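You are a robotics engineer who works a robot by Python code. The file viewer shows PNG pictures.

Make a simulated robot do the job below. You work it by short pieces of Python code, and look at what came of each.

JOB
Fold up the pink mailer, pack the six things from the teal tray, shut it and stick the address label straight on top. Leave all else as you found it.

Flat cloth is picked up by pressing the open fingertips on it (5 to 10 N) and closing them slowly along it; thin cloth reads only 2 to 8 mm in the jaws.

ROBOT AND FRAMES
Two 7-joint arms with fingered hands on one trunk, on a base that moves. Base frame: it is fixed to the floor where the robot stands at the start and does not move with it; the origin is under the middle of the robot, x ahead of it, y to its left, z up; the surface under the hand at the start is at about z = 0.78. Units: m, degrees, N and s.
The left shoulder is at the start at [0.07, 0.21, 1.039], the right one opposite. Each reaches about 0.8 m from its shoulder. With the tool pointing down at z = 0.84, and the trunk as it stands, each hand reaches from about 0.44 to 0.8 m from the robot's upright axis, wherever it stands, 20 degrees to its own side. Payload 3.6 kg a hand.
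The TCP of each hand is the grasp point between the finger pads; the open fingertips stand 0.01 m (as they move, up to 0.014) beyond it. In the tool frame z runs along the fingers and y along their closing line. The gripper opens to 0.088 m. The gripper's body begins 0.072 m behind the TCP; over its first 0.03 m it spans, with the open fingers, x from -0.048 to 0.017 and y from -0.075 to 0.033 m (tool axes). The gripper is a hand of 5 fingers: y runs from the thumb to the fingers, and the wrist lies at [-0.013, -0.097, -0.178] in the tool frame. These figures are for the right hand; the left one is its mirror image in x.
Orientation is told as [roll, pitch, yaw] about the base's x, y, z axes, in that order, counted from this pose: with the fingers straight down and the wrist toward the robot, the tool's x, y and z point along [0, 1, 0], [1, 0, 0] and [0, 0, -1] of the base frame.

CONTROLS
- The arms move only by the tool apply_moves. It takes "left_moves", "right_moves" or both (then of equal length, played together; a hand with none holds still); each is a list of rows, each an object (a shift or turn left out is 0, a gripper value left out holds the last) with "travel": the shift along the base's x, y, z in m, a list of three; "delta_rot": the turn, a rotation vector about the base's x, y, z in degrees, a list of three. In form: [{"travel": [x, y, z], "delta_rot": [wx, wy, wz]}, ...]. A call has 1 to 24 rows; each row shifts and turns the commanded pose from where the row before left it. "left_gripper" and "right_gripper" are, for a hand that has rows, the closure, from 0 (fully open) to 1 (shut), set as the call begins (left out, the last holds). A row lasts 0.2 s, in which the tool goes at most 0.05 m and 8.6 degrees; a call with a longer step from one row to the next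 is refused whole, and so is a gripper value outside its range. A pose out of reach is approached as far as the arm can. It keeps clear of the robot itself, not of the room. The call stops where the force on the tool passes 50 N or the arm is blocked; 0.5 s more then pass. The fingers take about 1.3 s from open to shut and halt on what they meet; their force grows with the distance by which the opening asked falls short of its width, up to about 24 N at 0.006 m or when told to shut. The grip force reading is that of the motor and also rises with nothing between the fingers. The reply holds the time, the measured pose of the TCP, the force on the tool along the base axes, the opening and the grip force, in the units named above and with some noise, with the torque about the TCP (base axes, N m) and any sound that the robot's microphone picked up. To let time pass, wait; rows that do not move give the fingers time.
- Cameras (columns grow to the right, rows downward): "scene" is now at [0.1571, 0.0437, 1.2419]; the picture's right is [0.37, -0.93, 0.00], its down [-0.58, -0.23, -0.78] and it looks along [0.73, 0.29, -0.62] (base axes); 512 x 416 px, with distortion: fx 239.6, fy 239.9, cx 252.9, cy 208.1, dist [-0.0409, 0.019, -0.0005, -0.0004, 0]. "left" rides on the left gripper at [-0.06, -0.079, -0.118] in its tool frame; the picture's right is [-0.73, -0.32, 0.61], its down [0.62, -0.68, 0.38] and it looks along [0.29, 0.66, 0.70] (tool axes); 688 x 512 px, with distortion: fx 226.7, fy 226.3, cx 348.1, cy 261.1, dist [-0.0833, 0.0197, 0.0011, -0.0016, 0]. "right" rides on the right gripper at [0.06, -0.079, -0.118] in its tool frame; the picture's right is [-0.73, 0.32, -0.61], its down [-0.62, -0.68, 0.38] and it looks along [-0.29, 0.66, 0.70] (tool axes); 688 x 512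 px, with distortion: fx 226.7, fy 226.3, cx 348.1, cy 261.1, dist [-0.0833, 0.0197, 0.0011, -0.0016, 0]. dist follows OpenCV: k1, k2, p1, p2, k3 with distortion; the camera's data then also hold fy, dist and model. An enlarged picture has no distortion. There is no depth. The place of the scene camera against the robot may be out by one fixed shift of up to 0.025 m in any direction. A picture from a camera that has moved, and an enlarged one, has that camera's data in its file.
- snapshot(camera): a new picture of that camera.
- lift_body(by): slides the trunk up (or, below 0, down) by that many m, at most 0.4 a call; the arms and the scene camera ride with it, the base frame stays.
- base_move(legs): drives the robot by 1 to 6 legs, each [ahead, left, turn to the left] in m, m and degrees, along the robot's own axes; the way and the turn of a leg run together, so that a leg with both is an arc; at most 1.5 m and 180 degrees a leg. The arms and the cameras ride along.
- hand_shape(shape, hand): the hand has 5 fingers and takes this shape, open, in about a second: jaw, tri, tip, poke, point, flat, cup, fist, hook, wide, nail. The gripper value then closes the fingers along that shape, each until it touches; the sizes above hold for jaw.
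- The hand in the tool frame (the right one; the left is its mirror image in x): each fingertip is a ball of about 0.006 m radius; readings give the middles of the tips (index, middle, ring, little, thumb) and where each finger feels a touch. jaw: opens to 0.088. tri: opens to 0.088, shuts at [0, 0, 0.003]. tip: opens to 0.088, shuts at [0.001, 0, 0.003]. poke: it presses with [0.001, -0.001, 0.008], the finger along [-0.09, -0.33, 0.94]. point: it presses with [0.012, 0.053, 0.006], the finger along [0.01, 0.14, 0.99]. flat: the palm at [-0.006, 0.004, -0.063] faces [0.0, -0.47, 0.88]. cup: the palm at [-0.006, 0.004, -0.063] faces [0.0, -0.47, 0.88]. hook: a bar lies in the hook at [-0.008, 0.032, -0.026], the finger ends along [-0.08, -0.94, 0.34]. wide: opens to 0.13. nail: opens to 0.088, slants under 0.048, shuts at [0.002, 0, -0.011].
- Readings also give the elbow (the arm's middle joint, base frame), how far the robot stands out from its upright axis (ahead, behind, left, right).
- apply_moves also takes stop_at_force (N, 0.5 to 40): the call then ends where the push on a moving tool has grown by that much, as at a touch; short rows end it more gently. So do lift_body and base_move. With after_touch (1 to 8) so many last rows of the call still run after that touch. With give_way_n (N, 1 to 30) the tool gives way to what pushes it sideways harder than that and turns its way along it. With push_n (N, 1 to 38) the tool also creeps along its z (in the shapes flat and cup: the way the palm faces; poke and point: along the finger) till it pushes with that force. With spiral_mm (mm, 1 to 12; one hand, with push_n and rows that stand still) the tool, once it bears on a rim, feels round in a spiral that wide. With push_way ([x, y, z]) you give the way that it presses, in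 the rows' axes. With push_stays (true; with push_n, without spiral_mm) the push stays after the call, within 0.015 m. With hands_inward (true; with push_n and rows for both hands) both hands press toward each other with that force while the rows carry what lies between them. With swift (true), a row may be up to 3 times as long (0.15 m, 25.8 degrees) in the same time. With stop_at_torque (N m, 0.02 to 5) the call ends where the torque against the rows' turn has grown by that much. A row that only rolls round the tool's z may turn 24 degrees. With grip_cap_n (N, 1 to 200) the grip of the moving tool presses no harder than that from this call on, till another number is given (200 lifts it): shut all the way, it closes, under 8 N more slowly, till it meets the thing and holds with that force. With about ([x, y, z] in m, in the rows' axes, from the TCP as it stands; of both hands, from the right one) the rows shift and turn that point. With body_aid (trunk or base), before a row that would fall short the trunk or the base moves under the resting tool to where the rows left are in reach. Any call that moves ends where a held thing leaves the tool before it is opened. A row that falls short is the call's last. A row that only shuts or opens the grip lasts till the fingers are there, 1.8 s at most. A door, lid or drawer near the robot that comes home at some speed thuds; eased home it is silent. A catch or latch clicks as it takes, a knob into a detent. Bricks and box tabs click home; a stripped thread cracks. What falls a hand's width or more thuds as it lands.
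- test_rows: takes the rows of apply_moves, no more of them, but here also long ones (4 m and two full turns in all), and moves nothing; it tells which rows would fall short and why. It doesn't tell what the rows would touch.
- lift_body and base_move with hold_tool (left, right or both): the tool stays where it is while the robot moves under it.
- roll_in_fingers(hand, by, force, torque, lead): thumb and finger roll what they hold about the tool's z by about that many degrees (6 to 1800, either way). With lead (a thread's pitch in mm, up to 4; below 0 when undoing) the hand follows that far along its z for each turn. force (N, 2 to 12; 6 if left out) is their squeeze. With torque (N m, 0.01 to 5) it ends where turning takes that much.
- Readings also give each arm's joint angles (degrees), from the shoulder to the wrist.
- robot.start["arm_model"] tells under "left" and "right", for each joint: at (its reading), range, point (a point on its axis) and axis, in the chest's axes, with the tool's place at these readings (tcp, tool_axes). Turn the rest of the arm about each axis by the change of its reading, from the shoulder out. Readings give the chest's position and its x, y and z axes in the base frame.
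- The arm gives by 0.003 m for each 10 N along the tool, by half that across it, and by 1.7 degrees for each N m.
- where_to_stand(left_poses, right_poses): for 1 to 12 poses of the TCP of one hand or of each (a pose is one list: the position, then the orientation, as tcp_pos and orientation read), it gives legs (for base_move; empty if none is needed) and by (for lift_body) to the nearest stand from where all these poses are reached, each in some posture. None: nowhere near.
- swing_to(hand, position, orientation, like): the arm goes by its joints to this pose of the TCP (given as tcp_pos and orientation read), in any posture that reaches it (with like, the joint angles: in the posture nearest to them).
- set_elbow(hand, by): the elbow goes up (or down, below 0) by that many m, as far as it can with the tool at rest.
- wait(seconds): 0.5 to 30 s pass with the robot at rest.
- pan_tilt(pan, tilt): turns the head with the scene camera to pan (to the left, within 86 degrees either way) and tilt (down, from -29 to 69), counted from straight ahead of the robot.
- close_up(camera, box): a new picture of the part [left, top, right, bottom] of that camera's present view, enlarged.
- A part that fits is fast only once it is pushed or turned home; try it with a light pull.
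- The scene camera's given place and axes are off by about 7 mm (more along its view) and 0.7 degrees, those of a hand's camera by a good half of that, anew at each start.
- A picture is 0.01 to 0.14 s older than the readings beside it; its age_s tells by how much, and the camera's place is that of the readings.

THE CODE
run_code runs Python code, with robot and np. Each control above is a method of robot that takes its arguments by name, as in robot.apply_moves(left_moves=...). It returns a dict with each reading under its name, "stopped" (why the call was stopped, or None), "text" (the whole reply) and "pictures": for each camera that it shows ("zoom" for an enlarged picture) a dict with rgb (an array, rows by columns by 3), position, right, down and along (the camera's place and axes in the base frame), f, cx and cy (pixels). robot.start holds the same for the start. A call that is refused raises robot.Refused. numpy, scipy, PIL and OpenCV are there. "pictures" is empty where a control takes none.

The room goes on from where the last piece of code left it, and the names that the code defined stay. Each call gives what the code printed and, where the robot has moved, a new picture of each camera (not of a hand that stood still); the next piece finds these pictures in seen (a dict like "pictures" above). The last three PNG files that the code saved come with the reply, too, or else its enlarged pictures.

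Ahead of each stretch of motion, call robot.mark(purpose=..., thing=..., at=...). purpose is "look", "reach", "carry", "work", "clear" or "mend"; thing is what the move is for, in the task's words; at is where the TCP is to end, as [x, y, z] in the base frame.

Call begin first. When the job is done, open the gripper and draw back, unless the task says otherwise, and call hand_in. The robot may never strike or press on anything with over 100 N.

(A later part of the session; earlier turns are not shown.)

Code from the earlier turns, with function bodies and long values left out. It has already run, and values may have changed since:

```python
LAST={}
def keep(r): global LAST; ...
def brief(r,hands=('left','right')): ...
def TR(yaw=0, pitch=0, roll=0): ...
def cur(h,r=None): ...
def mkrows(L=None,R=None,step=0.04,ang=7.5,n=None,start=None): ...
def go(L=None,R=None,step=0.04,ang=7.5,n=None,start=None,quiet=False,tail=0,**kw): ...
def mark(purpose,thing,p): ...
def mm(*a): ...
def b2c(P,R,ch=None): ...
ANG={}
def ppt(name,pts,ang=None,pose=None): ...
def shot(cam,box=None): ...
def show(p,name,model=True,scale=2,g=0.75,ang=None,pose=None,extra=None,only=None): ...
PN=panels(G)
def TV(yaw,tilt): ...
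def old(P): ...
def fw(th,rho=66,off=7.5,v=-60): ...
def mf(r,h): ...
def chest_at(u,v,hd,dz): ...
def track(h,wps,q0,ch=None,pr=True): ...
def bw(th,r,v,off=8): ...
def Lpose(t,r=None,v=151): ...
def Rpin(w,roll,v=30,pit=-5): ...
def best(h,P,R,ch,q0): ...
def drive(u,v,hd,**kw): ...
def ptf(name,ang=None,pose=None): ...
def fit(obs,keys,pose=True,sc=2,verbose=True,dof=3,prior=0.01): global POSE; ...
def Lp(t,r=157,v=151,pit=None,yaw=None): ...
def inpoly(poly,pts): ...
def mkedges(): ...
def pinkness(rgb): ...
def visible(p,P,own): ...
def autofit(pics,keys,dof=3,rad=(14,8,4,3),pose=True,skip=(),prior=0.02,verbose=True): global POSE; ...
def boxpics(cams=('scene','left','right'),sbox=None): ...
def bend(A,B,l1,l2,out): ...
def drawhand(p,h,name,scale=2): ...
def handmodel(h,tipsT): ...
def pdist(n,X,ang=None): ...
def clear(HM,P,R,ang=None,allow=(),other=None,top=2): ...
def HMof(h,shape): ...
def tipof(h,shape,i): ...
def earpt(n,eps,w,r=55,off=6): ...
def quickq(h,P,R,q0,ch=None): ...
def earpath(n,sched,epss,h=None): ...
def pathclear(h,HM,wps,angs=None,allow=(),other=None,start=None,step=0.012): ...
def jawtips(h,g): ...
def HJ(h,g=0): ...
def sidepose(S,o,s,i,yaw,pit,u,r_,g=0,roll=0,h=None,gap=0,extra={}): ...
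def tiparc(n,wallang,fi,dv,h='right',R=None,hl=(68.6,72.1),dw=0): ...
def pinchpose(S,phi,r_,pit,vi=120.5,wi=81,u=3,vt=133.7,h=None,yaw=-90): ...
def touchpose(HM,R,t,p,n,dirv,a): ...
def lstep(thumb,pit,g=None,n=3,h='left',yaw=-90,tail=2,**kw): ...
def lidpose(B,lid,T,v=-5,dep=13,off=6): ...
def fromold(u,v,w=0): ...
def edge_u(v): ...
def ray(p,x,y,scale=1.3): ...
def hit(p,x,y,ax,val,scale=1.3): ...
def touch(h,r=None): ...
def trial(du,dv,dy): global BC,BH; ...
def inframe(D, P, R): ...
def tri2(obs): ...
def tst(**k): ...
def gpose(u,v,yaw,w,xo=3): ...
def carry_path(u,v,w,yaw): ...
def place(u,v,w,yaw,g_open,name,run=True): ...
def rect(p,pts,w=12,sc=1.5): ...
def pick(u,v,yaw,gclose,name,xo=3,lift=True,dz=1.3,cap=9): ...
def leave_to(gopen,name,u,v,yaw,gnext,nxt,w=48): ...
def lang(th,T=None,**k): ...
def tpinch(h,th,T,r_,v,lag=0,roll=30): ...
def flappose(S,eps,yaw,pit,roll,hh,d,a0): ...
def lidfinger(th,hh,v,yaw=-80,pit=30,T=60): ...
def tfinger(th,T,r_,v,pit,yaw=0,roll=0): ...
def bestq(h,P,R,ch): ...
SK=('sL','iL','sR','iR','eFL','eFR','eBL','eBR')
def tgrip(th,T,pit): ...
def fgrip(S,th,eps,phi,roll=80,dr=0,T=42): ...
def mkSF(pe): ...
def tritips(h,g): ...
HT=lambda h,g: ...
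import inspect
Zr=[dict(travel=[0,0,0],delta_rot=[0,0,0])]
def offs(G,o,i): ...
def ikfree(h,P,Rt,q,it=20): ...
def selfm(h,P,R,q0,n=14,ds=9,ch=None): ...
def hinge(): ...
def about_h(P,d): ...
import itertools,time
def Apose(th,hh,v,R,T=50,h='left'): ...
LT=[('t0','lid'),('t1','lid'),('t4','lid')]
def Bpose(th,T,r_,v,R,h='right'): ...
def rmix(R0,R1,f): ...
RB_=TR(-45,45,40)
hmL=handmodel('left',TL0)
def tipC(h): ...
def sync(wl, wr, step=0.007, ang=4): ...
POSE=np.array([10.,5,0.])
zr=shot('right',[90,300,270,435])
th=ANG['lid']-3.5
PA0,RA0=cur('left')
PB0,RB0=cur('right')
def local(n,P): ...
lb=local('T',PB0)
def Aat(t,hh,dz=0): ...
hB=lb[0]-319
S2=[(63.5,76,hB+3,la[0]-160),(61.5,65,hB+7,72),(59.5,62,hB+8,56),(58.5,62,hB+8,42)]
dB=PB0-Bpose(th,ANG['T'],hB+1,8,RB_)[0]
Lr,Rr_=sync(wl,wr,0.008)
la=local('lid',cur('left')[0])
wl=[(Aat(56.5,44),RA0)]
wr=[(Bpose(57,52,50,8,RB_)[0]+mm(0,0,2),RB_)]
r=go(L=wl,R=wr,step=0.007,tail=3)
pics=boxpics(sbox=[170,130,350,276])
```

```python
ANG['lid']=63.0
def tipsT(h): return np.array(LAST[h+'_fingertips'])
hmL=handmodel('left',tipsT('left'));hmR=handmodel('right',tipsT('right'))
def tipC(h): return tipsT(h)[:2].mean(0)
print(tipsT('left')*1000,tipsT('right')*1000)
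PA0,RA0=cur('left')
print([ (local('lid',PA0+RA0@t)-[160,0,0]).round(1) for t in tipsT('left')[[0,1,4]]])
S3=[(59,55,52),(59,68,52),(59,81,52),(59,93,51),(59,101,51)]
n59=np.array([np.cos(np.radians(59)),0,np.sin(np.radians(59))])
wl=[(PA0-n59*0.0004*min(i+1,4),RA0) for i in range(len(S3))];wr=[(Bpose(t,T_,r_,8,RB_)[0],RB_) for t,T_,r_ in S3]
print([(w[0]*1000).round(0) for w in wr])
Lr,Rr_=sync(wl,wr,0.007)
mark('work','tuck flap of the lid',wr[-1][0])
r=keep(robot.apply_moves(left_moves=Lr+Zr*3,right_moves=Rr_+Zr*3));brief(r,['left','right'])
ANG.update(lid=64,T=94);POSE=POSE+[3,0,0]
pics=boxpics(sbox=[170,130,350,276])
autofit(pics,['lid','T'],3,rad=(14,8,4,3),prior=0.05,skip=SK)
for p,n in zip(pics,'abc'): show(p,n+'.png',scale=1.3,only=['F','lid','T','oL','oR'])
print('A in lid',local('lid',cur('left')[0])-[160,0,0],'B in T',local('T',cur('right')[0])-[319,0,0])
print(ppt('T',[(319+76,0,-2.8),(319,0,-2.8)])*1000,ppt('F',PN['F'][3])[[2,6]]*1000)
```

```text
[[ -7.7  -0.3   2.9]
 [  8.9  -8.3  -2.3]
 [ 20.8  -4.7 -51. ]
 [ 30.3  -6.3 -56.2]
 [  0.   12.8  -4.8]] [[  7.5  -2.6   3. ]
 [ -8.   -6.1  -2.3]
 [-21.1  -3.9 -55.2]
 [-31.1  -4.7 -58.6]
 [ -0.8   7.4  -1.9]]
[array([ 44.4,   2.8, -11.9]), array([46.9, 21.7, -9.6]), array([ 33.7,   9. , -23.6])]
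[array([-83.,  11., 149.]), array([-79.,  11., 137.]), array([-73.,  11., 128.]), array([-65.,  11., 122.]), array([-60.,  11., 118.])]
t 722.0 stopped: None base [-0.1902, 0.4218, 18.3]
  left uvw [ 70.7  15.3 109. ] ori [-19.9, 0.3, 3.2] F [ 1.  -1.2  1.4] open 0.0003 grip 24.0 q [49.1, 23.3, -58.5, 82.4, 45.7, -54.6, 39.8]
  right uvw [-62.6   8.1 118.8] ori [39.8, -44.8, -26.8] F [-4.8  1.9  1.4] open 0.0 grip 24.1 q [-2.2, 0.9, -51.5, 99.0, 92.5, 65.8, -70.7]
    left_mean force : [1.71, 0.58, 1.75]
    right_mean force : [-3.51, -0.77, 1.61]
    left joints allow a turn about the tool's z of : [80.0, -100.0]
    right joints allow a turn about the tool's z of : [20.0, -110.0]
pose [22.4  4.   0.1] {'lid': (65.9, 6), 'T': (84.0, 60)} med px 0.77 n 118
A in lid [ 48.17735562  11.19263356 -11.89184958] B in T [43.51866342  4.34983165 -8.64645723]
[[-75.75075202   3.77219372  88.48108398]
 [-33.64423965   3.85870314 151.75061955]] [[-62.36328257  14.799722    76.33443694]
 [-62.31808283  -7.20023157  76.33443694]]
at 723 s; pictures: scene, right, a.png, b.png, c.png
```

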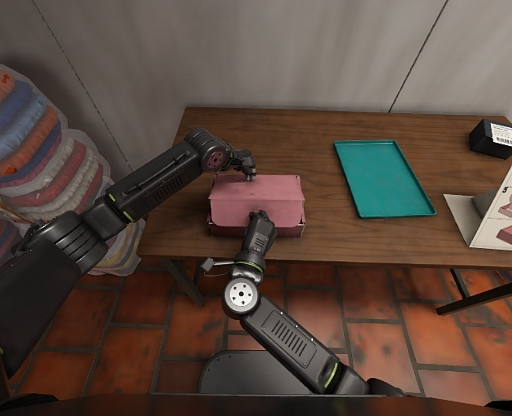

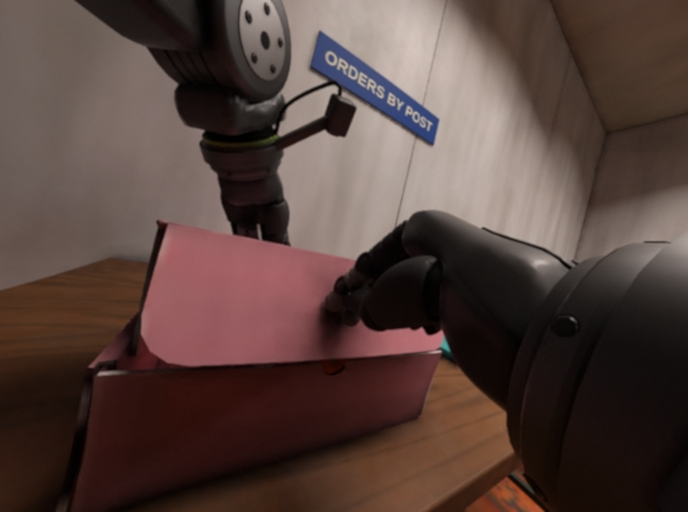

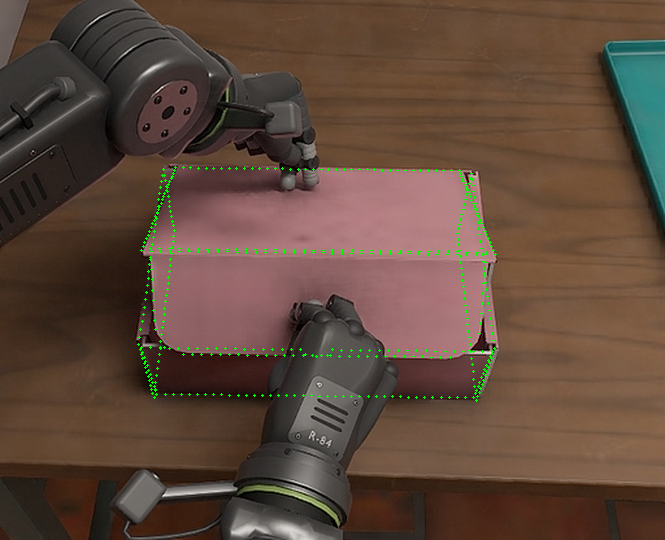

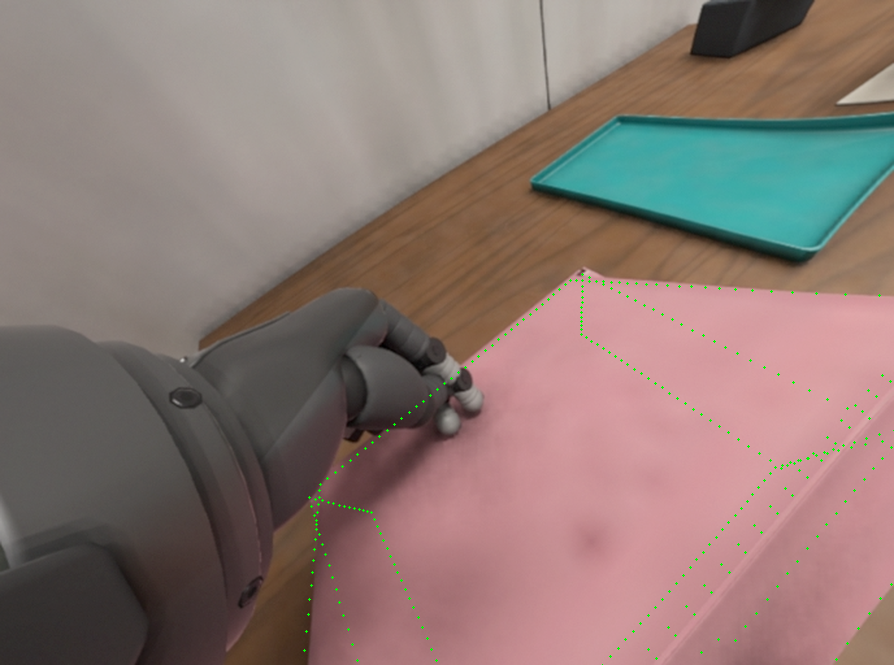

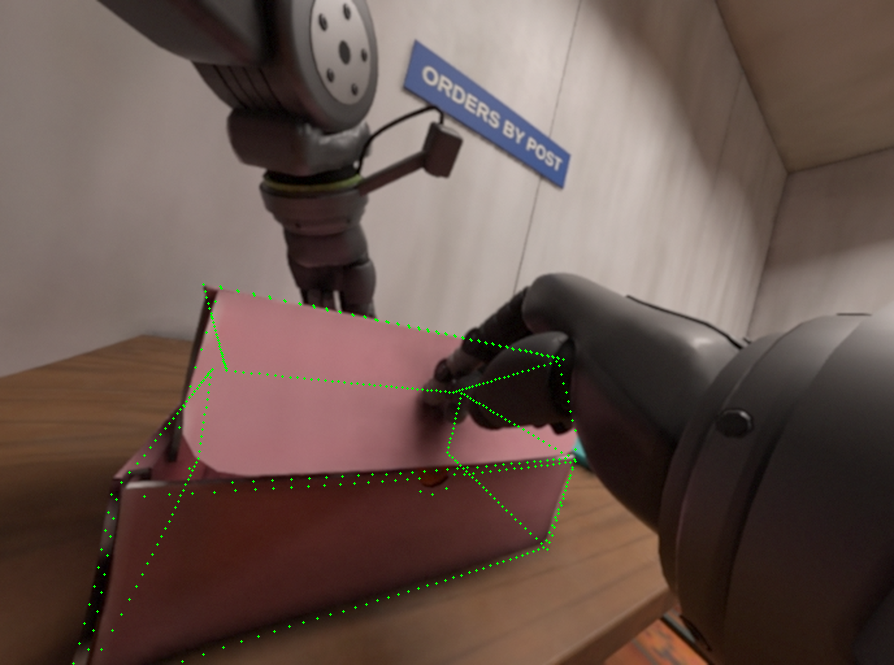

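```python
PB0,RB0=cur('right')
r=go(R=[(PB0+mm(14,0,1.5),RB0)],step=0.003,tail=3);brief(r,['left'])
print(r['left_wrist_force'],r['right_fingertips'])
ANG.update(T=97);POSE=POSE+[2,0,0]
pics=boxpics(sbox=[170,130,350,276])
autofit(pics,['lid','T','F'],3,rad=(10,6,4,3),prior=0.05,skip=SK)
zr=shot('right',[60,300,260,450])
show(pics[0],'a.png',scale=1.5,only=['F','lid','T','oL','oR']);show(pics[2],'c.png',scale=1.3,only=['F','lid','T','oL','oR']);show(zr,'b.png',scale=1.2,model=False,g=0.6)
print('A in lid',local('lid',cur('left')[0])-[160,0,0],'B in T',local('T',cur('right')[0])-[319,0,0])
print(ppt('T',[(319+76,0,-2.8),(319,0,-2.8)])*1000,ppt('F',PN['F'][3])[[2,6]]*1000)
```

```text
t 725.4 stopped: None base [-0.1902, 0.4217, 18.3]
  right uvw [-48.7   8.7 121. ] ori [39.8, -44.8, -26.8] F [-4.6  0.4  1.3] open 0.0 grip 23.9 q [-0.5, 0.2, -50.2, 97.5, 93.7, 64.7, -71.1]
    left_mean force : [2.86, 0.76, 3.56]
    left_touch : [None, [0.0125, -0.0119, 0.0017], None, None, None]
    right_mean force : [-4.75, -2.19, 1.16]
    right joints allow a turn about the tool's z of : [20.0, -110.0]
t 725.4 stopped: None base [-0.1902, 0.4217, 18.3]
  left uvw [ 71.2  16.7 110.9] ori [-19.8, 0.3, 3.2] F [ 3.  -1.   4.2] open 0.0003 grip 23.6 q [49.2, 23.3, -58.4, 82.3, 45.8, -54.7, 39.7]
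    left_mean force : [2.86, 0.76, 3.56]
    left_touch : [None, [0.0125, -0.0119, 0.0017], None, None, None]
    right_mean force : [-4.75, -2.19, 1.16]
    right joints allow a turn about the tool's z of : [20.0, -110.0]
[3.2, 0.0, 4.2] [[0.0063, -0.0039, 0.0008], [-0.008, -0.0061, -0.0023], [-0.0211, -0.0039, -0.0552], [-0.0311, -0.0047, -0.0586], [-0.0008, 0.0074, -0.0019]]
pose [30.2  4.7  0.8] {'lid': (68.0, 7), 'T': (90.3, 74), 'F': (81.5, 19)} med px 0.68 n 137
A in lid [ 55.04140556  11.44488107 -12.31895287] B in T [ 31.35596623   5.03072508 -10.13936506]
[[-60.90058075   3.50951     77.42492106]
 [-28.63185414   3.9334149  146.23298445]] [[-61.48780364  14.50274493  75.73451194]
 [-61.19882095  -7.49535701  75.73451194]]
at 726 s; pictures: scene, right, a.png, c.png, b.png
```

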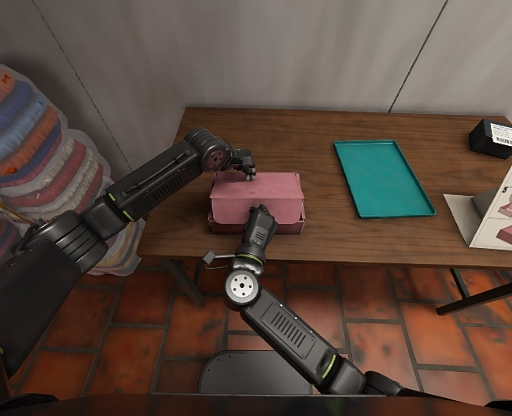

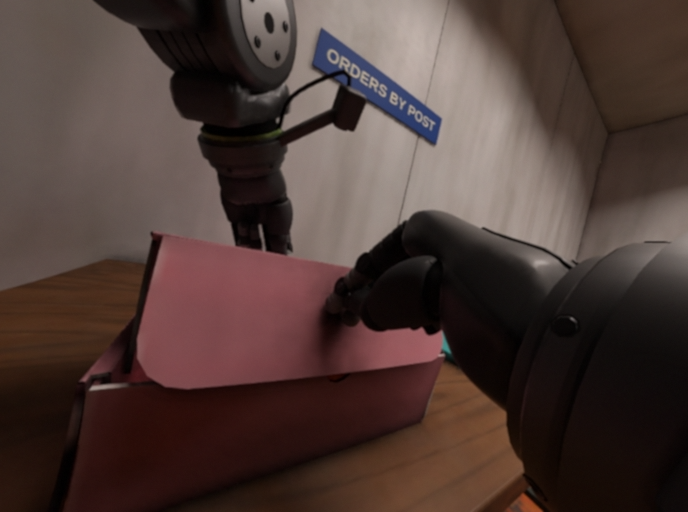

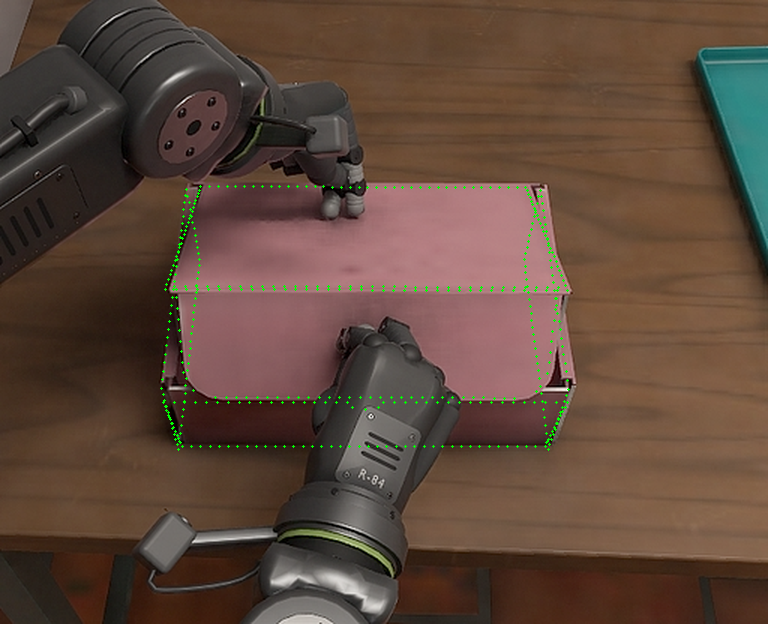

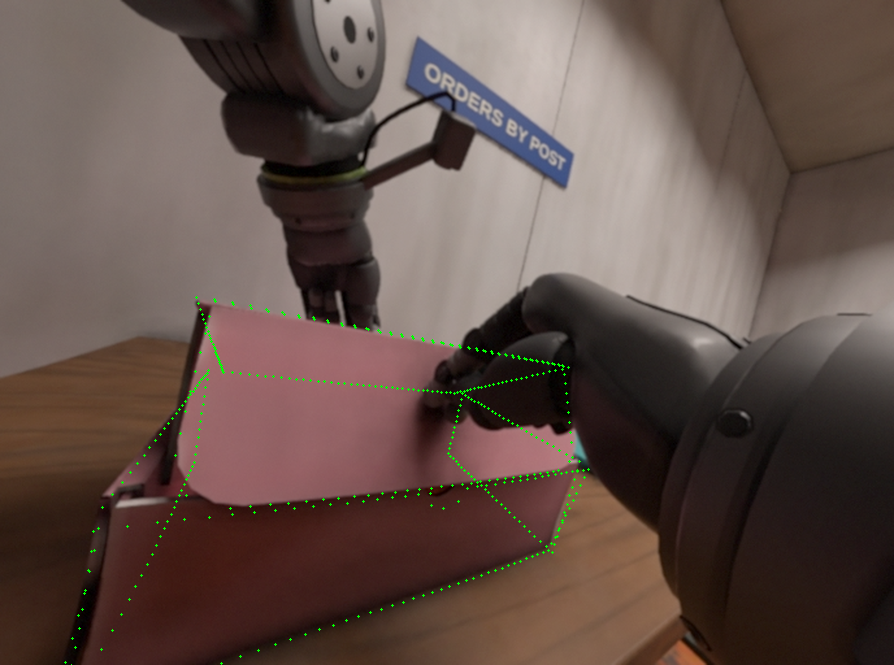

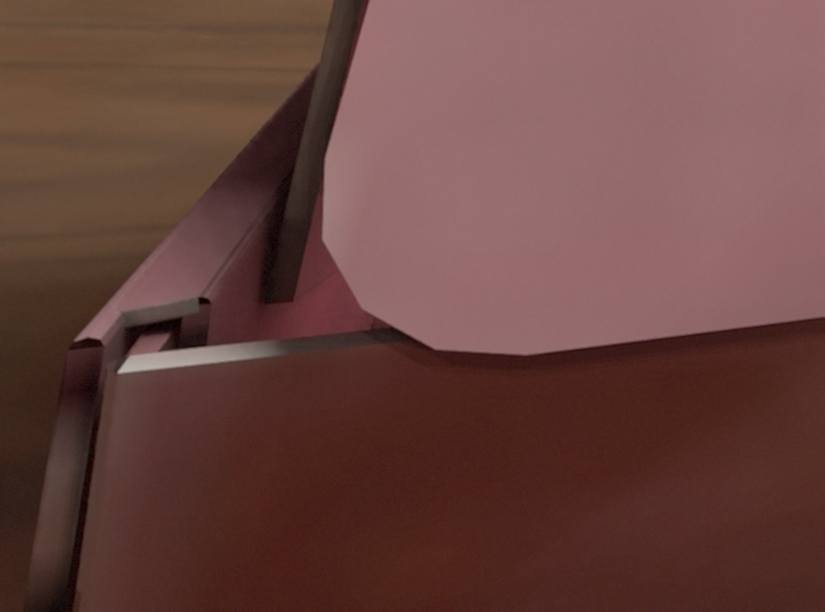

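```python
ANG['F']=86.5;POSE=np.array([28.,4.7,0.6])
autofit(pics,['lid','T'],3,rad=(8,5,4,3),prior=0.05,skip=tuple(SK)+('F',))
print(ppt('lid',[(160,0,-2.8),(319,0,-2.8)])*1000,ppt('B',PN['B'][3])*1000)
def Jpose(th,T,r_,g,R,v=0,off=0):
    a=lang(th,T,fL=90,fR=90);p=ppt('T',[(319+r_,v,-9.0-off)],a)[0];return p-R@tritips('right',g)[4],R,a
def fing(P,R,g,a):
    Rm,t=ptf('lid',a);return [(((P+R@x)*1000-t)@Rm-[319,0,-8.8]).round(0).tolist() for x in tritips('right',g)[:2]]
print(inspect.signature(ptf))
PA0,RA0=cur('left');hA=HT('left',0.96)
# stop pose behind the back wall
for wz in (72,66,60):
    for du in np.arange(40,0,-0.5):
        P=ppt('lid',[(160,6,0)])[0];P=np.array([P[0]+du/1000,P[1],wz/1000])
        c=clear(hA,P,RA0,lang(58,44,fL=90,fR=90),top=3)
        if c[0][0]<=0: print(wz,du,(P*1000).round(0),c);break
for RJ in (TR(-20,35,20),TR(-25,38,25),TR(-15,35,10)):
    print('z',RJ[:,2].round(2),'y',RJ[:,1].round(2))
    for t,T_,r_,g in ((58,44,62,.2),(58,75,58,.2),(58,92,54,.2),(58,108,49,.2),(58,108,47,.38),(70,99,44,.38)):
        P,R,a=Jpose(t,T_,r_,g,RJ);q=ikfree('right',*b2c(P,R),LAST['right_joint angles'])
        print(t,T_,(P*1000).round(0),fing(P,R,g,a),clear(HT('right',g),P,R,a,allow=[('t4','T')],top=3),q.round(0))
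```

```text
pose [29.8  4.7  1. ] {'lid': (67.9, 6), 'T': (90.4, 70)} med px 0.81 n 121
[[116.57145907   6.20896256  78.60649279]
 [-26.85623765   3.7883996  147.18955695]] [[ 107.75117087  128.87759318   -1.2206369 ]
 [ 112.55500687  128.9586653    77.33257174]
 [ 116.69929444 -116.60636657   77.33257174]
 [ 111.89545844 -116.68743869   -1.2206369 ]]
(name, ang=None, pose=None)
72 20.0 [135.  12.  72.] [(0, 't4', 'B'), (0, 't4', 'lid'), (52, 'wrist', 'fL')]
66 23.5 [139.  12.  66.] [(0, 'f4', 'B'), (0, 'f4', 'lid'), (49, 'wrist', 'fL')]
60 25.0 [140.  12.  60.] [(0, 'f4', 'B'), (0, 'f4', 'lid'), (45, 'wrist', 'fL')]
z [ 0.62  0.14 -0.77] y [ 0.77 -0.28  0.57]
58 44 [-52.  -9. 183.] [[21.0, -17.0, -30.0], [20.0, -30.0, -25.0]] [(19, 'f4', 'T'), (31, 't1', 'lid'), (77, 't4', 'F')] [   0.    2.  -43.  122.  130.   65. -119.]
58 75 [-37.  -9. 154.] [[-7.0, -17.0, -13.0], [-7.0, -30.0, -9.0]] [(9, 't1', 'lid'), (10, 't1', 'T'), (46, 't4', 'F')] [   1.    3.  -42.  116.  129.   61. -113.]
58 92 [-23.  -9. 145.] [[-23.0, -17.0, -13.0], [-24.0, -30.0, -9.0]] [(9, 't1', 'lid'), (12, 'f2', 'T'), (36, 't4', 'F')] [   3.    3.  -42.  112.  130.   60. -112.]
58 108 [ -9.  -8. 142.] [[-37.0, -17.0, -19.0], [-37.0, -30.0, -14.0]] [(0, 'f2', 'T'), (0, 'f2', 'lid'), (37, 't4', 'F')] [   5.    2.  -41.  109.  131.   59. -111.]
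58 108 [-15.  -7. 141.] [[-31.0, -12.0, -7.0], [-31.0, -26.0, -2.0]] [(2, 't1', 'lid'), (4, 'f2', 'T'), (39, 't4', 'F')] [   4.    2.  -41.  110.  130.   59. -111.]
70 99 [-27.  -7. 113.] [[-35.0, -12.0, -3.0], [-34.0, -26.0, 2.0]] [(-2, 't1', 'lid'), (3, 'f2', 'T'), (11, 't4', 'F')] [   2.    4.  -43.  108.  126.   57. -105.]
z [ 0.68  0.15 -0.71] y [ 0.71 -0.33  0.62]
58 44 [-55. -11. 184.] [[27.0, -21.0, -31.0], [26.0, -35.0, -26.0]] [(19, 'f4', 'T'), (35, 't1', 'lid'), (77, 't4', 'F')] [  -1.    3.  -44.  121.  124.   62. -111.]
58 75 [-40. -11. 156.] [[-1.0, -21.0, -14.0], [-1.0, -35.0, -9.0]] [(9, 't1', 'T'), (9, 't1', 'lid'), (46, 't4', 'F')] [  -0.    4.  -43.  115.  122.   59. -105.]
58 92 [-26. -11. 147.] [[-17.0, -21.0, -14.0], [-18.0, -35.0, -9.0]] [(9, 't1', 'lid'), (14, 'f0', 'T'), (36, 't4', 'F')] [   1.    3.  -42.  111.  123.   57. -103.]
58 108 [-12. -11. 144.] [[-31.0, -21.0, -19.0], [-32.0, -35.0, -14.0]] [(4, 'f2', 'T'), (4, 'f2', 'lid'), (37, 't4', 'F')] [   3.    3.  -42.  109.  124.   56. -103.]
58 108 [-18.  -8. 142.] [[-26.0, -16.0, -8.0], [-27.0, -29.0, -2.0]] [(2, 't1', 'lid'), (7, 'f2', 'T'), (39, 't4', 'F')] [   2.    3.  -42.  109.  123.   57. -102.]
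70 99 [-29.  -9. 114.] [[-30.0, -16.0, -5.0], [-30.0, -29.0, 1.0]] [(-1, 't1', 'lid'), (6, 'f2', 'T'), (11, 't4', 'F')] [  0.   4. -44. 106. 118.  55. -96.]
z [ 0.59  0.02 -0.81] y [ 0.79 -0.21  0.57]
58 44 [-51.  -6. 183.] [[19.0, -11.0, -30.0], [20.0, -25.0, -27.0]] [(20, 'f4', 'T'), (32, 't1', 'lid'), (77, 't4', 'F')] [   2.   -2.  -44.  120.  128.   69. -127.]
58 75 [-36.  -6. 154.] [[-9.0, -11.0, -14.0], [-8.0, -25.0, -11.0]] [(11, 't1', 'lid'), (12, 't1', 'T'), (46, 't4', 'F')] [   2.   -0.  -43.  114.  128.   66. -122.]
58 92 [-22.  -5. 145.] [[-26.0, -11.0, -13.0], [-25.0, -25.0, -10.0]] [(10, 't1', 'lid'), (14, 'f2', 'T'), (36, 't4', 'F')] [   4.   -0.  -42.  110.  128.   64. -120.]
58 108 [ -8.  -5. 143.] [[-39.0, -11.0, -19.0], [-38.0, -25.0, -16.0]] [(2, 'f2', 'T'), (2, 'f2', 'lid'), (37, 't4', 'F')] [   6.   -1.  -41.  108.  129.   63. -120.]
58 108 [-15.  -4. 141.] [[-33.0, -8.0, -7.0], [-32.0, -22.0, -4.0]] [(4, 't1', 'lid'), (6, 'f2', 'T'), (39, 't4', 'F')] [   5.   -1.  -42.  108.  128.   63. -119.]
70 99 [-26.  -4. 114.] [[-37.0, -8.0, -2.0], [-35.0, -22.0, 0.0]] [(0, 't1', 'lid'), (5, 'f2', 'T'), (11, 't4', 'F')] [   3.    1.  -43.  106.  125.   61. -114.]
at 726 s; pictures: none, as the robot has not moved
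```

```python
res=[]
for yaw,pit,roll in itertools.product((-35,-25,-15,-5),(38,42,46,50),(0,10,20,30)):
    RJ=TR(yaw,pit,roll)
    # closing value at which the fingers meet the lid
    for g2 in np.arange(0.25,0.7,0.01):
        P,R,a=Jpose(58,107,48,g2,RJ);f=fing(P,R,g2,a)
        if max(f[0][2],f[1][2])>=0:break
    g1=max(0,g2-0.2);cs=[]
    for t,T_,r_,g in ((58,75,58,g1),(58,92,54,g1),(58,108,50,g1),(58,107,48,g2),(70,99,46,g2)):
        P,R,a=Jpose(t,T_,r_,g,RJ);cs.append(clear(HT('right',g),P,R,a,allow=[('t4','T')]+([('t0','lid'),('t1','lid'),('t0','T'),('t1','T')] if g==g2 else []),top=1)[0])
    q=ikfree('right',*b2c(*Jpose(58,44,62,g1,RJ)[:2]),LAST['right_joint angles'])
    res.append((min(cs),yaw,pit,roll,round(g2,2),f[1],q.round(0).tolist()[4:]))
for x in sorted(res,reverse=True)[:24]:print(x)
```

```text
((8, 'f0', 'lid'), -35, 42, 0, np.float64(0.39), [-14.0, -35.0, 0.0], [94.0, 83.0, -117.0])
((8, 'f0', 'lid'), -35, 38, 20, np.float64(0.35), [-21.0, -38.0, -0.0], [110.0, 71.0, -110.0])
((8, 'f0', 'lid'), -35, 38, 10, np.float64(0.36), [-20.0, -38.0, 0.0], [104.0, 78.0, -116.0])
((8, 'f0', 'lid'), -35, 38, 0, np.float64(0.36), [-19.0, -38.0, -0.0], [98.0, 84.0, -120.0])
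((8, 'f0', 'T'), -35, 42, 10, np.float64(0.38), [-15.0, -35.0, -0.0], [100.0, 77.0, -113.0])
((7, 'f0', 'lid'), -25, 42, 0, np.float64(0.42), [-18.0, -27.0, -0.0], [102.0, 76.0, -121.0])
((7, 'f0', 'lid'), -25, 38, 10, np.float64(0.4), [-24.0, -29.0, -0.0], [113.0, 72.0, -120.0])
((7, 'f0', 'lid'), -25, 38, 0, np.float64(0.4), [-23.0, -29.0, -0.0], [106.0, 78.0, -125.0])
((7, 'f0', 'T'), -35, 46, 10, np.float64(0.4), [-11.0, -33.0, -0.0], [96.0, 76.0, -110.0])
((7, 'f0', 'T'), -35, 46, 0, np.float64(0.41), [-10.0, -32.0, 0.0], [90.0, 83.0, -114.0])
((7, 'f0', 'T'), -35, 42, 20, np.float64(0.38), [-17.0, -35.0, -0.0], [105.0, 70.0, -107.0])
((6, 'f2', 'T'), -35, 38, 30, np.float64(0.35), [-22.0, -38.0, -0.0], [115.0, 64.0, -103.0])
((6, 'f0', 'lid'), -25, 42, 10, np.float64(0.42), [-19.0, -27.0, -0.0], [109.0, 70.0, -117.0])
((6, 'f0', 'T'), -25, 42, 20, np.float64(0.42), [-20.0, -27.0, 0.0], [115.0, 64.0, -111.0])
((6, 'f0', 'T'), -35, 50, 30, np.float64(0.42), [-10.0, -30.0, 0.0], [100.0, 63.0, -94.0])
((6, 'f0', 'T'), -35, 50, 20, np.float64(0.42), [-8.0, -30.0, 0.0], [96.0, 69.0, -101.0])
((6, 'f0', 'T'), -35, 50, 10, np.float64(0.42), [-7.0, -30.0, -0.0], [92.0, 76.0, -107.0])
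((6, 'f0', 'T'), -35, 50, 0, np.float64(0.42), [-6.0, -30.0, -0.0], [87.0, 83.0, -111.0])
((6, 'f0', 'T'), -35, 46, 20, np.float64(0.4), [-12.0, -33.0, -0.0], [101.0, 70.0, -104.0])
((6, 'f0', 'T'), -35, 42, 30, np.float64(0.38), [-18.0, -35.0, 0.0], [110.0, 63.0, -100.0])
((5, 'f2', 'T'), -25, 38, 20, np.float64(0.4), [-25.0, -29.0, 0.0], [120.0, 66.0, -114.0])
((5, 'f0', 'lid'), -15, 42, 20, np.float64(0.44), [-23.0, -19.0, -0.0], [127.0, 58.0, -114.0])
((5, 'f0', 'lid'), -15, 42, 10, np.float64(0.45), [-22.0, -19.0, 0.0], [119.0, 65.0, -121.0])
((5, 'f0', 'lid'), -15, 42, 0, np.float64(0.45), [-21.0, -19.0, -0.0], [111.0, 70.0, -125.0])
at 726 s; pictures: none, as the robot has not moved
```

```python
RJ=TR(-28,39,20);g1=0.19
PA0,RA0=cur('left');PB0,RB0=cur('right')
PJ=Jpose(58,44,60,g1,RJ,off=3)[0]
wr=[(PB0+mm(-14,-2,12),rmix(RB0,RJ,0.15)),(0.45*PB0+0.55*PJ+mm(-12,0,0),rmix(RB0,RJ,0.6)),(PJ,RJ)]
wl=[(PA0+mm(6,0,8),RA0),(mm(120,13,110),RA0),(mm(150,12,90),RA0),(mm(148,12,69),RA0,0.6),(mm(140,12,67),RA0,0.3)]
print(PJ*1000,tst(L=wl,R=wr))
print(pathclear('left',HT('left',0.93),wl[1:],lang(58,44,fL=90,fR=90),start=wl[0]))
rr,nr=mkrows(R=wr,step=0.014,ang=5);rl,nl=mkrows(L=wl,step=0.022)
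Lr=Zr*4+rl['left_moves'];Rr_=rr['right_moves'];n=max(len(Lr),len(Rr_))+2;Lr=Lr+Zr*(n-len(Lr));Rr_=Rr_+Zr*(n-len(Rr_));print(nr,nl)
mark('mend','tuck flap of the lid',PJ)
r=keep(robot.apply_moves(left_moves=Lr,right_moves=Rr_,left_gripper=0.93,right_gripper=g1));brief(r,['left','right'])
print(r['left_fingertips'],r['right_fingertips'])
ANG.update(lid=62.5,T=45)
pics=boxpics(sbox=[170,130,350,276])
autofit(pics,['lid','T'],3,rad=(14,8,4,3),prior=0.05,skip=SK)
for p,n in zip(pics,'abc'): show(p,n+'.png',scale=1.3,only=['F','lid','T','oL','oR','B'])
```

```text
[-53.94346003 -12.34208224 188.42844312] every row is in reach
[((-1, 't4', 'lid'), (np.float64(77.0), np.float64(17.0), np.float64(119.0))), ((1, 'f4', 'B'), (np.float64(140.0), np.float64(12.0), np.float64(67.0))), ((3, 't4', 'lid'), (np.float64(89.0), np.float64(16.0), np.float64(116.0)))]
6 7
t 728.4 stopped: None base [-0.1903, 0.4217, 18.3]
  left uvw [137.5  12.   64.4] ori [-19.8, 0.3, 3.2] F [ 0.7 -0.4  0. ] open 0.0009 grip 0.1 q [54.3, 9.9, -57.1, 49.3, 55.6, -43.5, 19.1]
  right uvw [-51.1 -11.9 186.6] ori [20.4, -39.2, -9.9] F [ 0.5 -0.8  0.5] open 0.0702 grip 0.0 q [-0.6, -1.4, -45.7, 118.1, 116.3, 67.8, -111.8]
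    left_mean force : [0.13, 0.08, 0.0]
    right_mean force : [0.73, -0.54, -0.24]
    left joints allow a turn about the tool's z of : [20.0, -60.0]
    right joints allow a turn about the tool's z of : [10.0, -60.0]
[[-0.0062, 0.0007, -0.0001], [0.0081, -0.0056, -0.0037], [0.0214, -0.0056, -0.0475], [0.0306, -0.0072, -0.0528], [-0.0001, 0.015, -0.0068]] [[0.007, 0.0425, 0.0032], [-0.0063, 0.0418, 0.0025], [-0.0207, -0.0058, -0.0471], [-0.0308, -0.0071, -0.0526], [-0.0008, -0.0412, 0.002]]
pose [33.5  4.8  2.3] {'lid': (66.2, 4), 'T': (34.3, 49)} med px 1.1 n 111
at 728 s; pictures: scene, right, left, a.png, b.png, c.png
```

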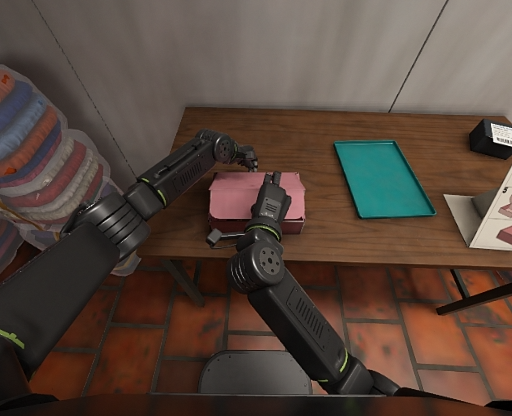

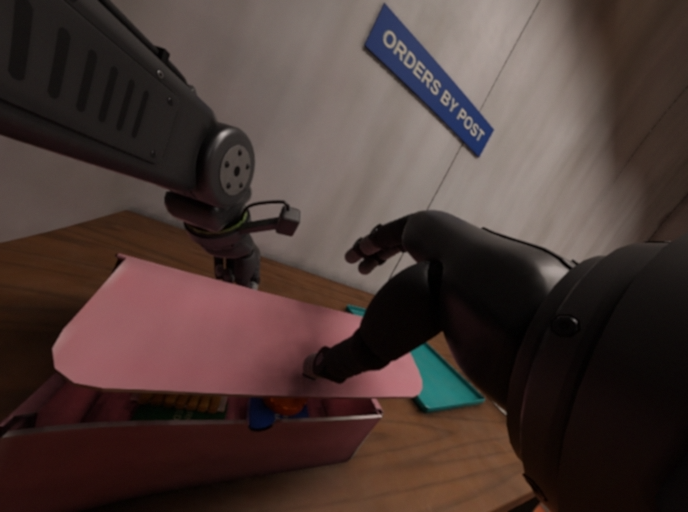

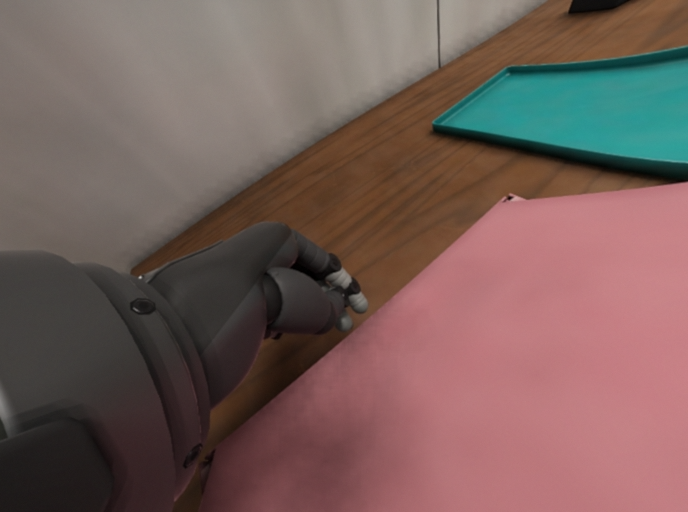

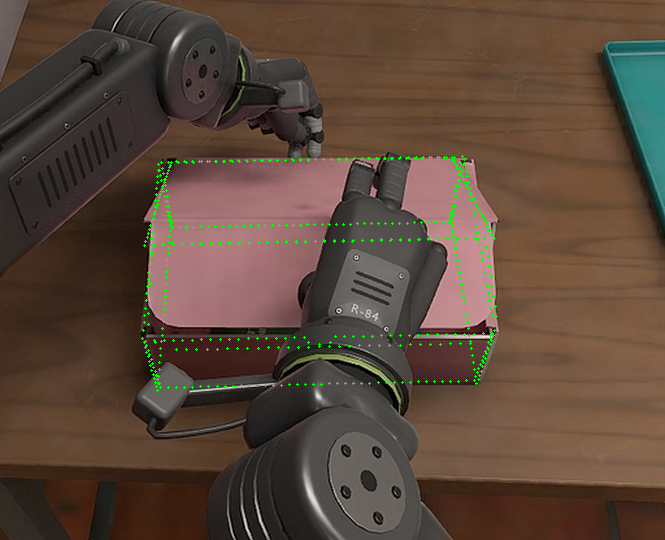

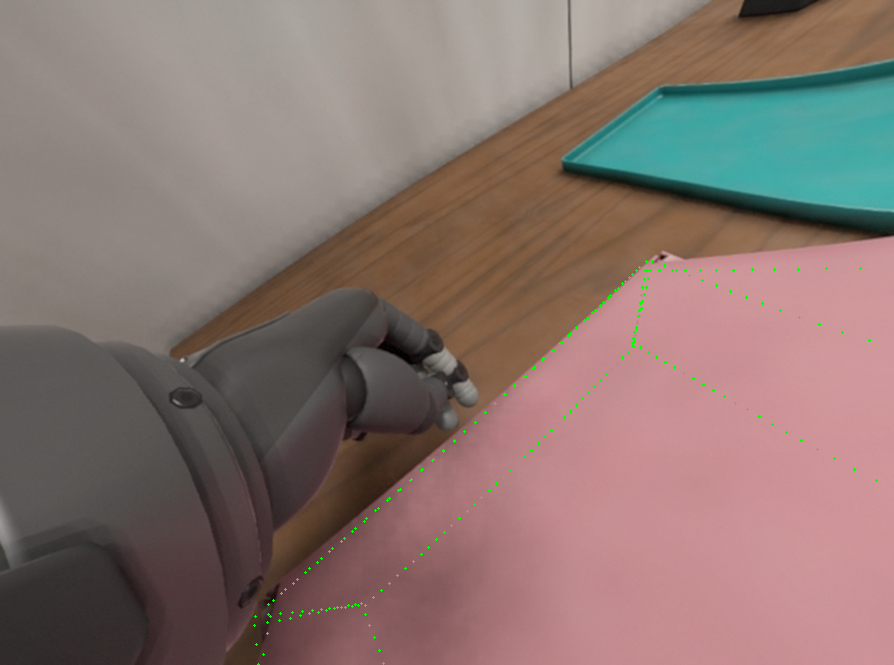

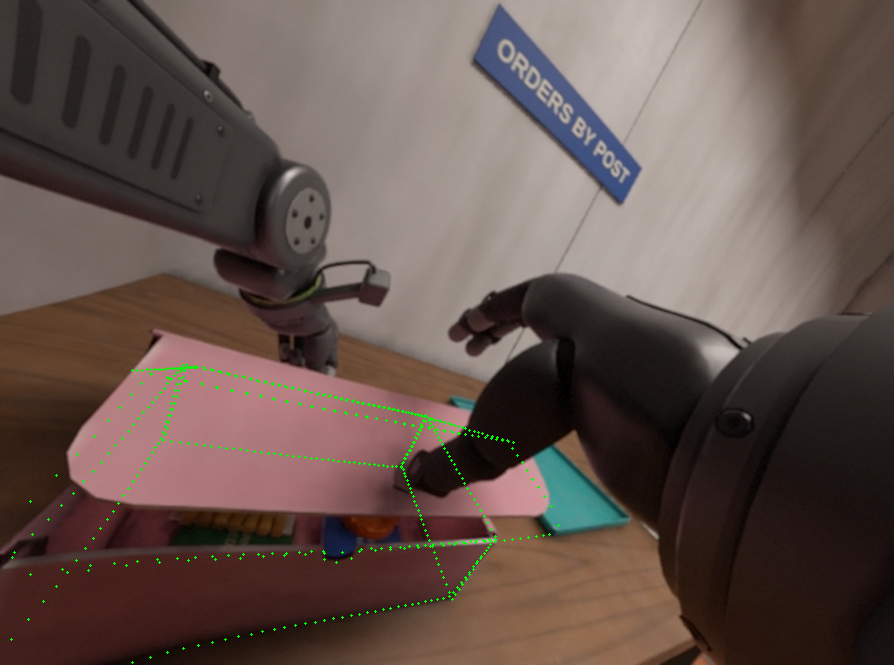

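```python
POSE=np.array([32.,4.7,0.8]);ANG.update(lid=57,T=52)
autofit(pics,['lid','T'],3,rad=(14,8,4,3),prior=0.05,skip=SK)
for p,n in zip(pics,'abc'): show(p,n+'.png',scale=1.3,only=['F','lid','T','oL','oR','B'])
hmL=handmodel('left',tipsT('left'));PA0,RA0=cur('left');PB0,RB0=cur('right')
print(clear(hmL,PA0,RA0,ANG,top=4));print('thumb in T',local('T',PB0+RB0@tipsT('right')[4])-[319,0,0])
print([(PA0+RA0@t).round(3)*1000 for t in tipsT('left')[[0,1,4]]],ppt('B',PN['B'][3])[1:3].mean(0)*1000)
```

```text
pose [35.9  3.6  0.6] {'lid': (61.4, 6), 'T': (45.7, 65)} med px 0.96 n 149
[(6, 't1', 'B'), (7, 'f4', 'lid'), (43, 'wrist', 'fL'), (48, 'wrist', 'T')]
thumb in T [ 64.34470927   0.08828604 -13.73819636]
[array([137.,   6.,  67.]), array([134.,  22.,  65.]), array([153.,  10.,  71.])] [120.69609721   4.52329763  77.33257174]
at 728 s; pictures: a.png, b.png, c.png
```

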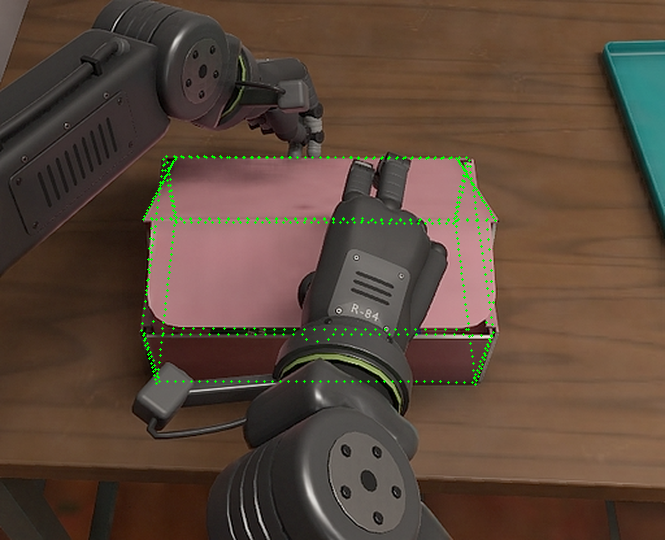

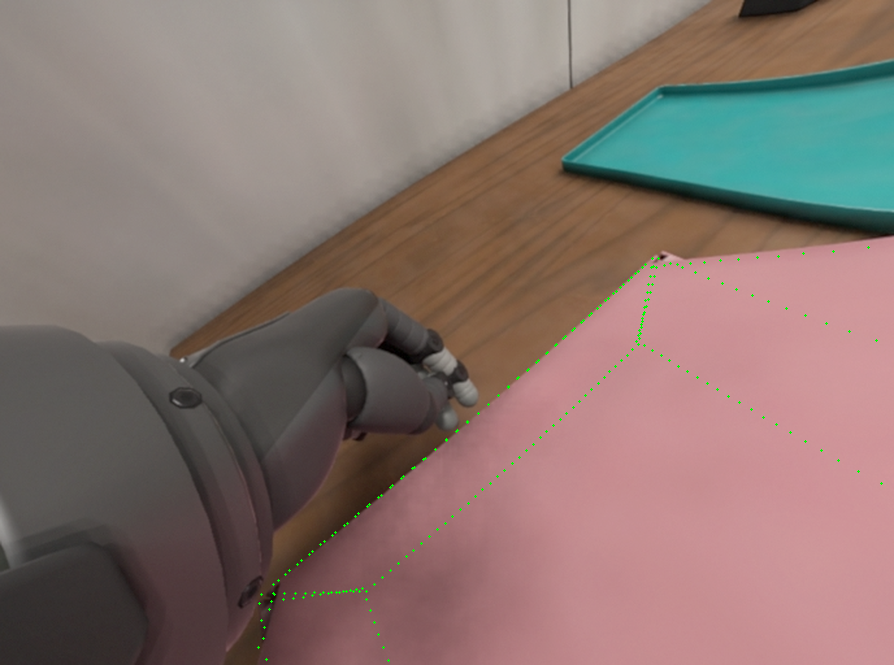

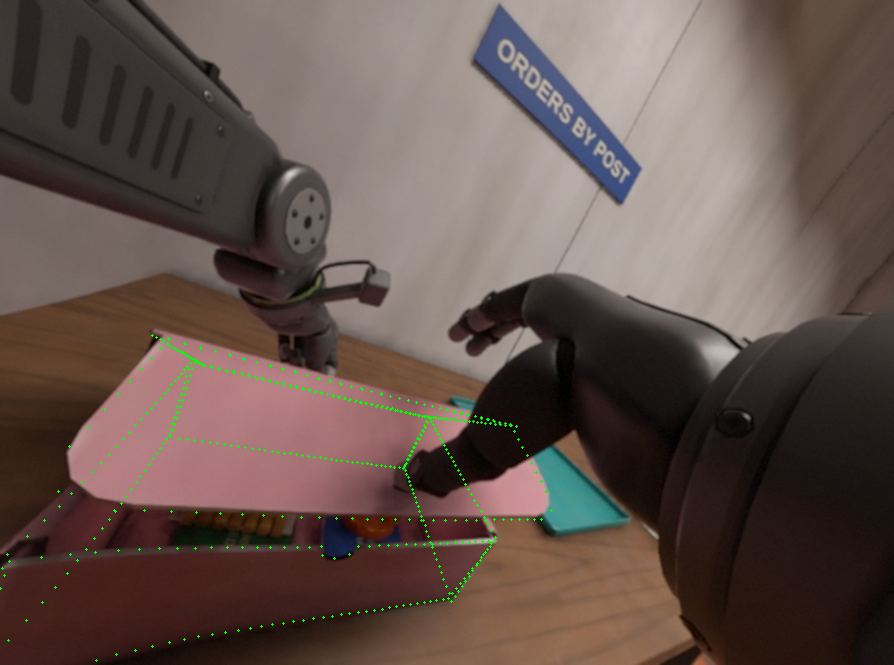

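```python
S4=[(57.5,48,63,0),(57.5,61,61,0.5),(57.5,75,58,1),(57.5,88,55,2),(57.5,99,52,2.5),(57.5,107,50,3)]
wr=[(Jpose(t,T_,r_,g1,RJ)[0]+mm(du,0,0),RJ) for t,T_,r_,du in S4]
wl=[(PA0+mm(-min(6,3*(i+1)),0,0),RA0) for i in range(len(S4))]
for w,(t,T_,r_,du) in zip(wr,S4): print((w[0]*1000).round(0),clear(HT('right',g1),w[0]-mm(du,0,0),RJ,lang(t,T_,fL=90,fR=90),allow=[('t4','T')],other=(hmL,wl[-1][0],RA0),top=3))
print(tst(L=wl,R=wr))
Lr,Rr_=sync(wl,wr,0.007)
mark('work','tuck flap of the lid',wr[-1][0])
r=keep(robot.apply_moves(left_moves=Lr+Zr*3,right_moves=Rr_+Zr*3));brief(r,['left','right'])
ANG.update(lid=62.5,T=104);POSE=POSE+[2,0,0]
pics=boxpics(sbox=[170,130,350,276])
autofit(pics,['lid','T'],3,rad=(14,8,4,3),prior=0.05,skip=SK)
for p,n in zip(pics,'abc'): show(p,n+'.png',scale=1.3,only=['F','lid','T','oL','oR','B'])
PB0,RB0=cur('right');print('thumb in T',local('T',PB0+RB0@tipsT('right')[4])-[319,0,0],fing(PB0,RB0,g1,ANG))
print(ppt('T',[(319+76,0,-2.8),(319,0,-2.8)])*1000,ppt('F',PN['F'][3])[[2,6]]*1000)
```

```text
[-49. -13. 182.] [(20, 'f4', 'T'), (33, 't1', 'lid'), (44, 't0', 'other cam')]
[-43. -13. 169.] [(20, 't1', 'T'), (20, 't1', 'lid'), (41, 't0', 'other cam')]
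[-33. -13. 158.] [(10, 't1', 'T'), (10, 't1', 'lid'), (37, 't0', 'other cam')]
[-22. -13. 151.] [(9, 't1', 'lid'), (12, 't1', 'T'), (34, 't0', 'other cam')]
[-12. -12. 147.] [(11, 't1', 'lid'), (15, 'f2', 'T'), (31, 't0', 'other cam')]
[ -4. -12. 145.] [(9, 'f2', 'T'), (9, 'f2', 'lid'), (28, 'f0', 'other cam')]
every row is in reach
t 731.9 stopped: None base [-0.1902, 0.4217, 18.3]
  left uvw [134.4  12.9  63.8] ori [-19.9, 0.3, 3.2] F [ 4.2  0.7 -0.9] open 0.0009 grip 0.0 q [53.5, 11.0, -57.3, 51.9, 54.5, -44.0, 20.9]
  right uvw [ -5.  -12.1 146.4] ori [19.8, -38.5, -9.4] F [-4.1  0.4  1.2] open 0.0711 grip 0.1 q [5.4, -0.2, -43.2, 106.2, 119.3, 63.9, -104.2]
    left_mean force : [2.68, 1.06, -0.03]
    right_mean force : [-3.36, -0.94, 0.79]
    right_touch : [None, None, None, None, [0.0006, -0.0406, 0.007]]
    left joints allow a turn about the tool's z of : [30.0, -60.0]
    right joints allow a turn about the tool's z of : [10.0, -70.0]
pose [41.2  2.7  0.9] {'lid': (66.6, 3), 'T': (94.4, 52)} med px 0.65 n 159
thumb in T [34.80294357  0.5673145  -6.30057743] [[-29.0, -23.0, -31.0], [-27.0, -36.0, -26.0]]
[[-44.93916041   1.39076424  79.63702306]
 [-15.80622676   1.84271743 149.83009904]] [[-43.67558909  12.41169022  76.33443694]
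 [-43.33433358  -9.5856629   76.33443694]]
at 732 s; pictures: scene, right, left, a.png, b.png, c.png
```

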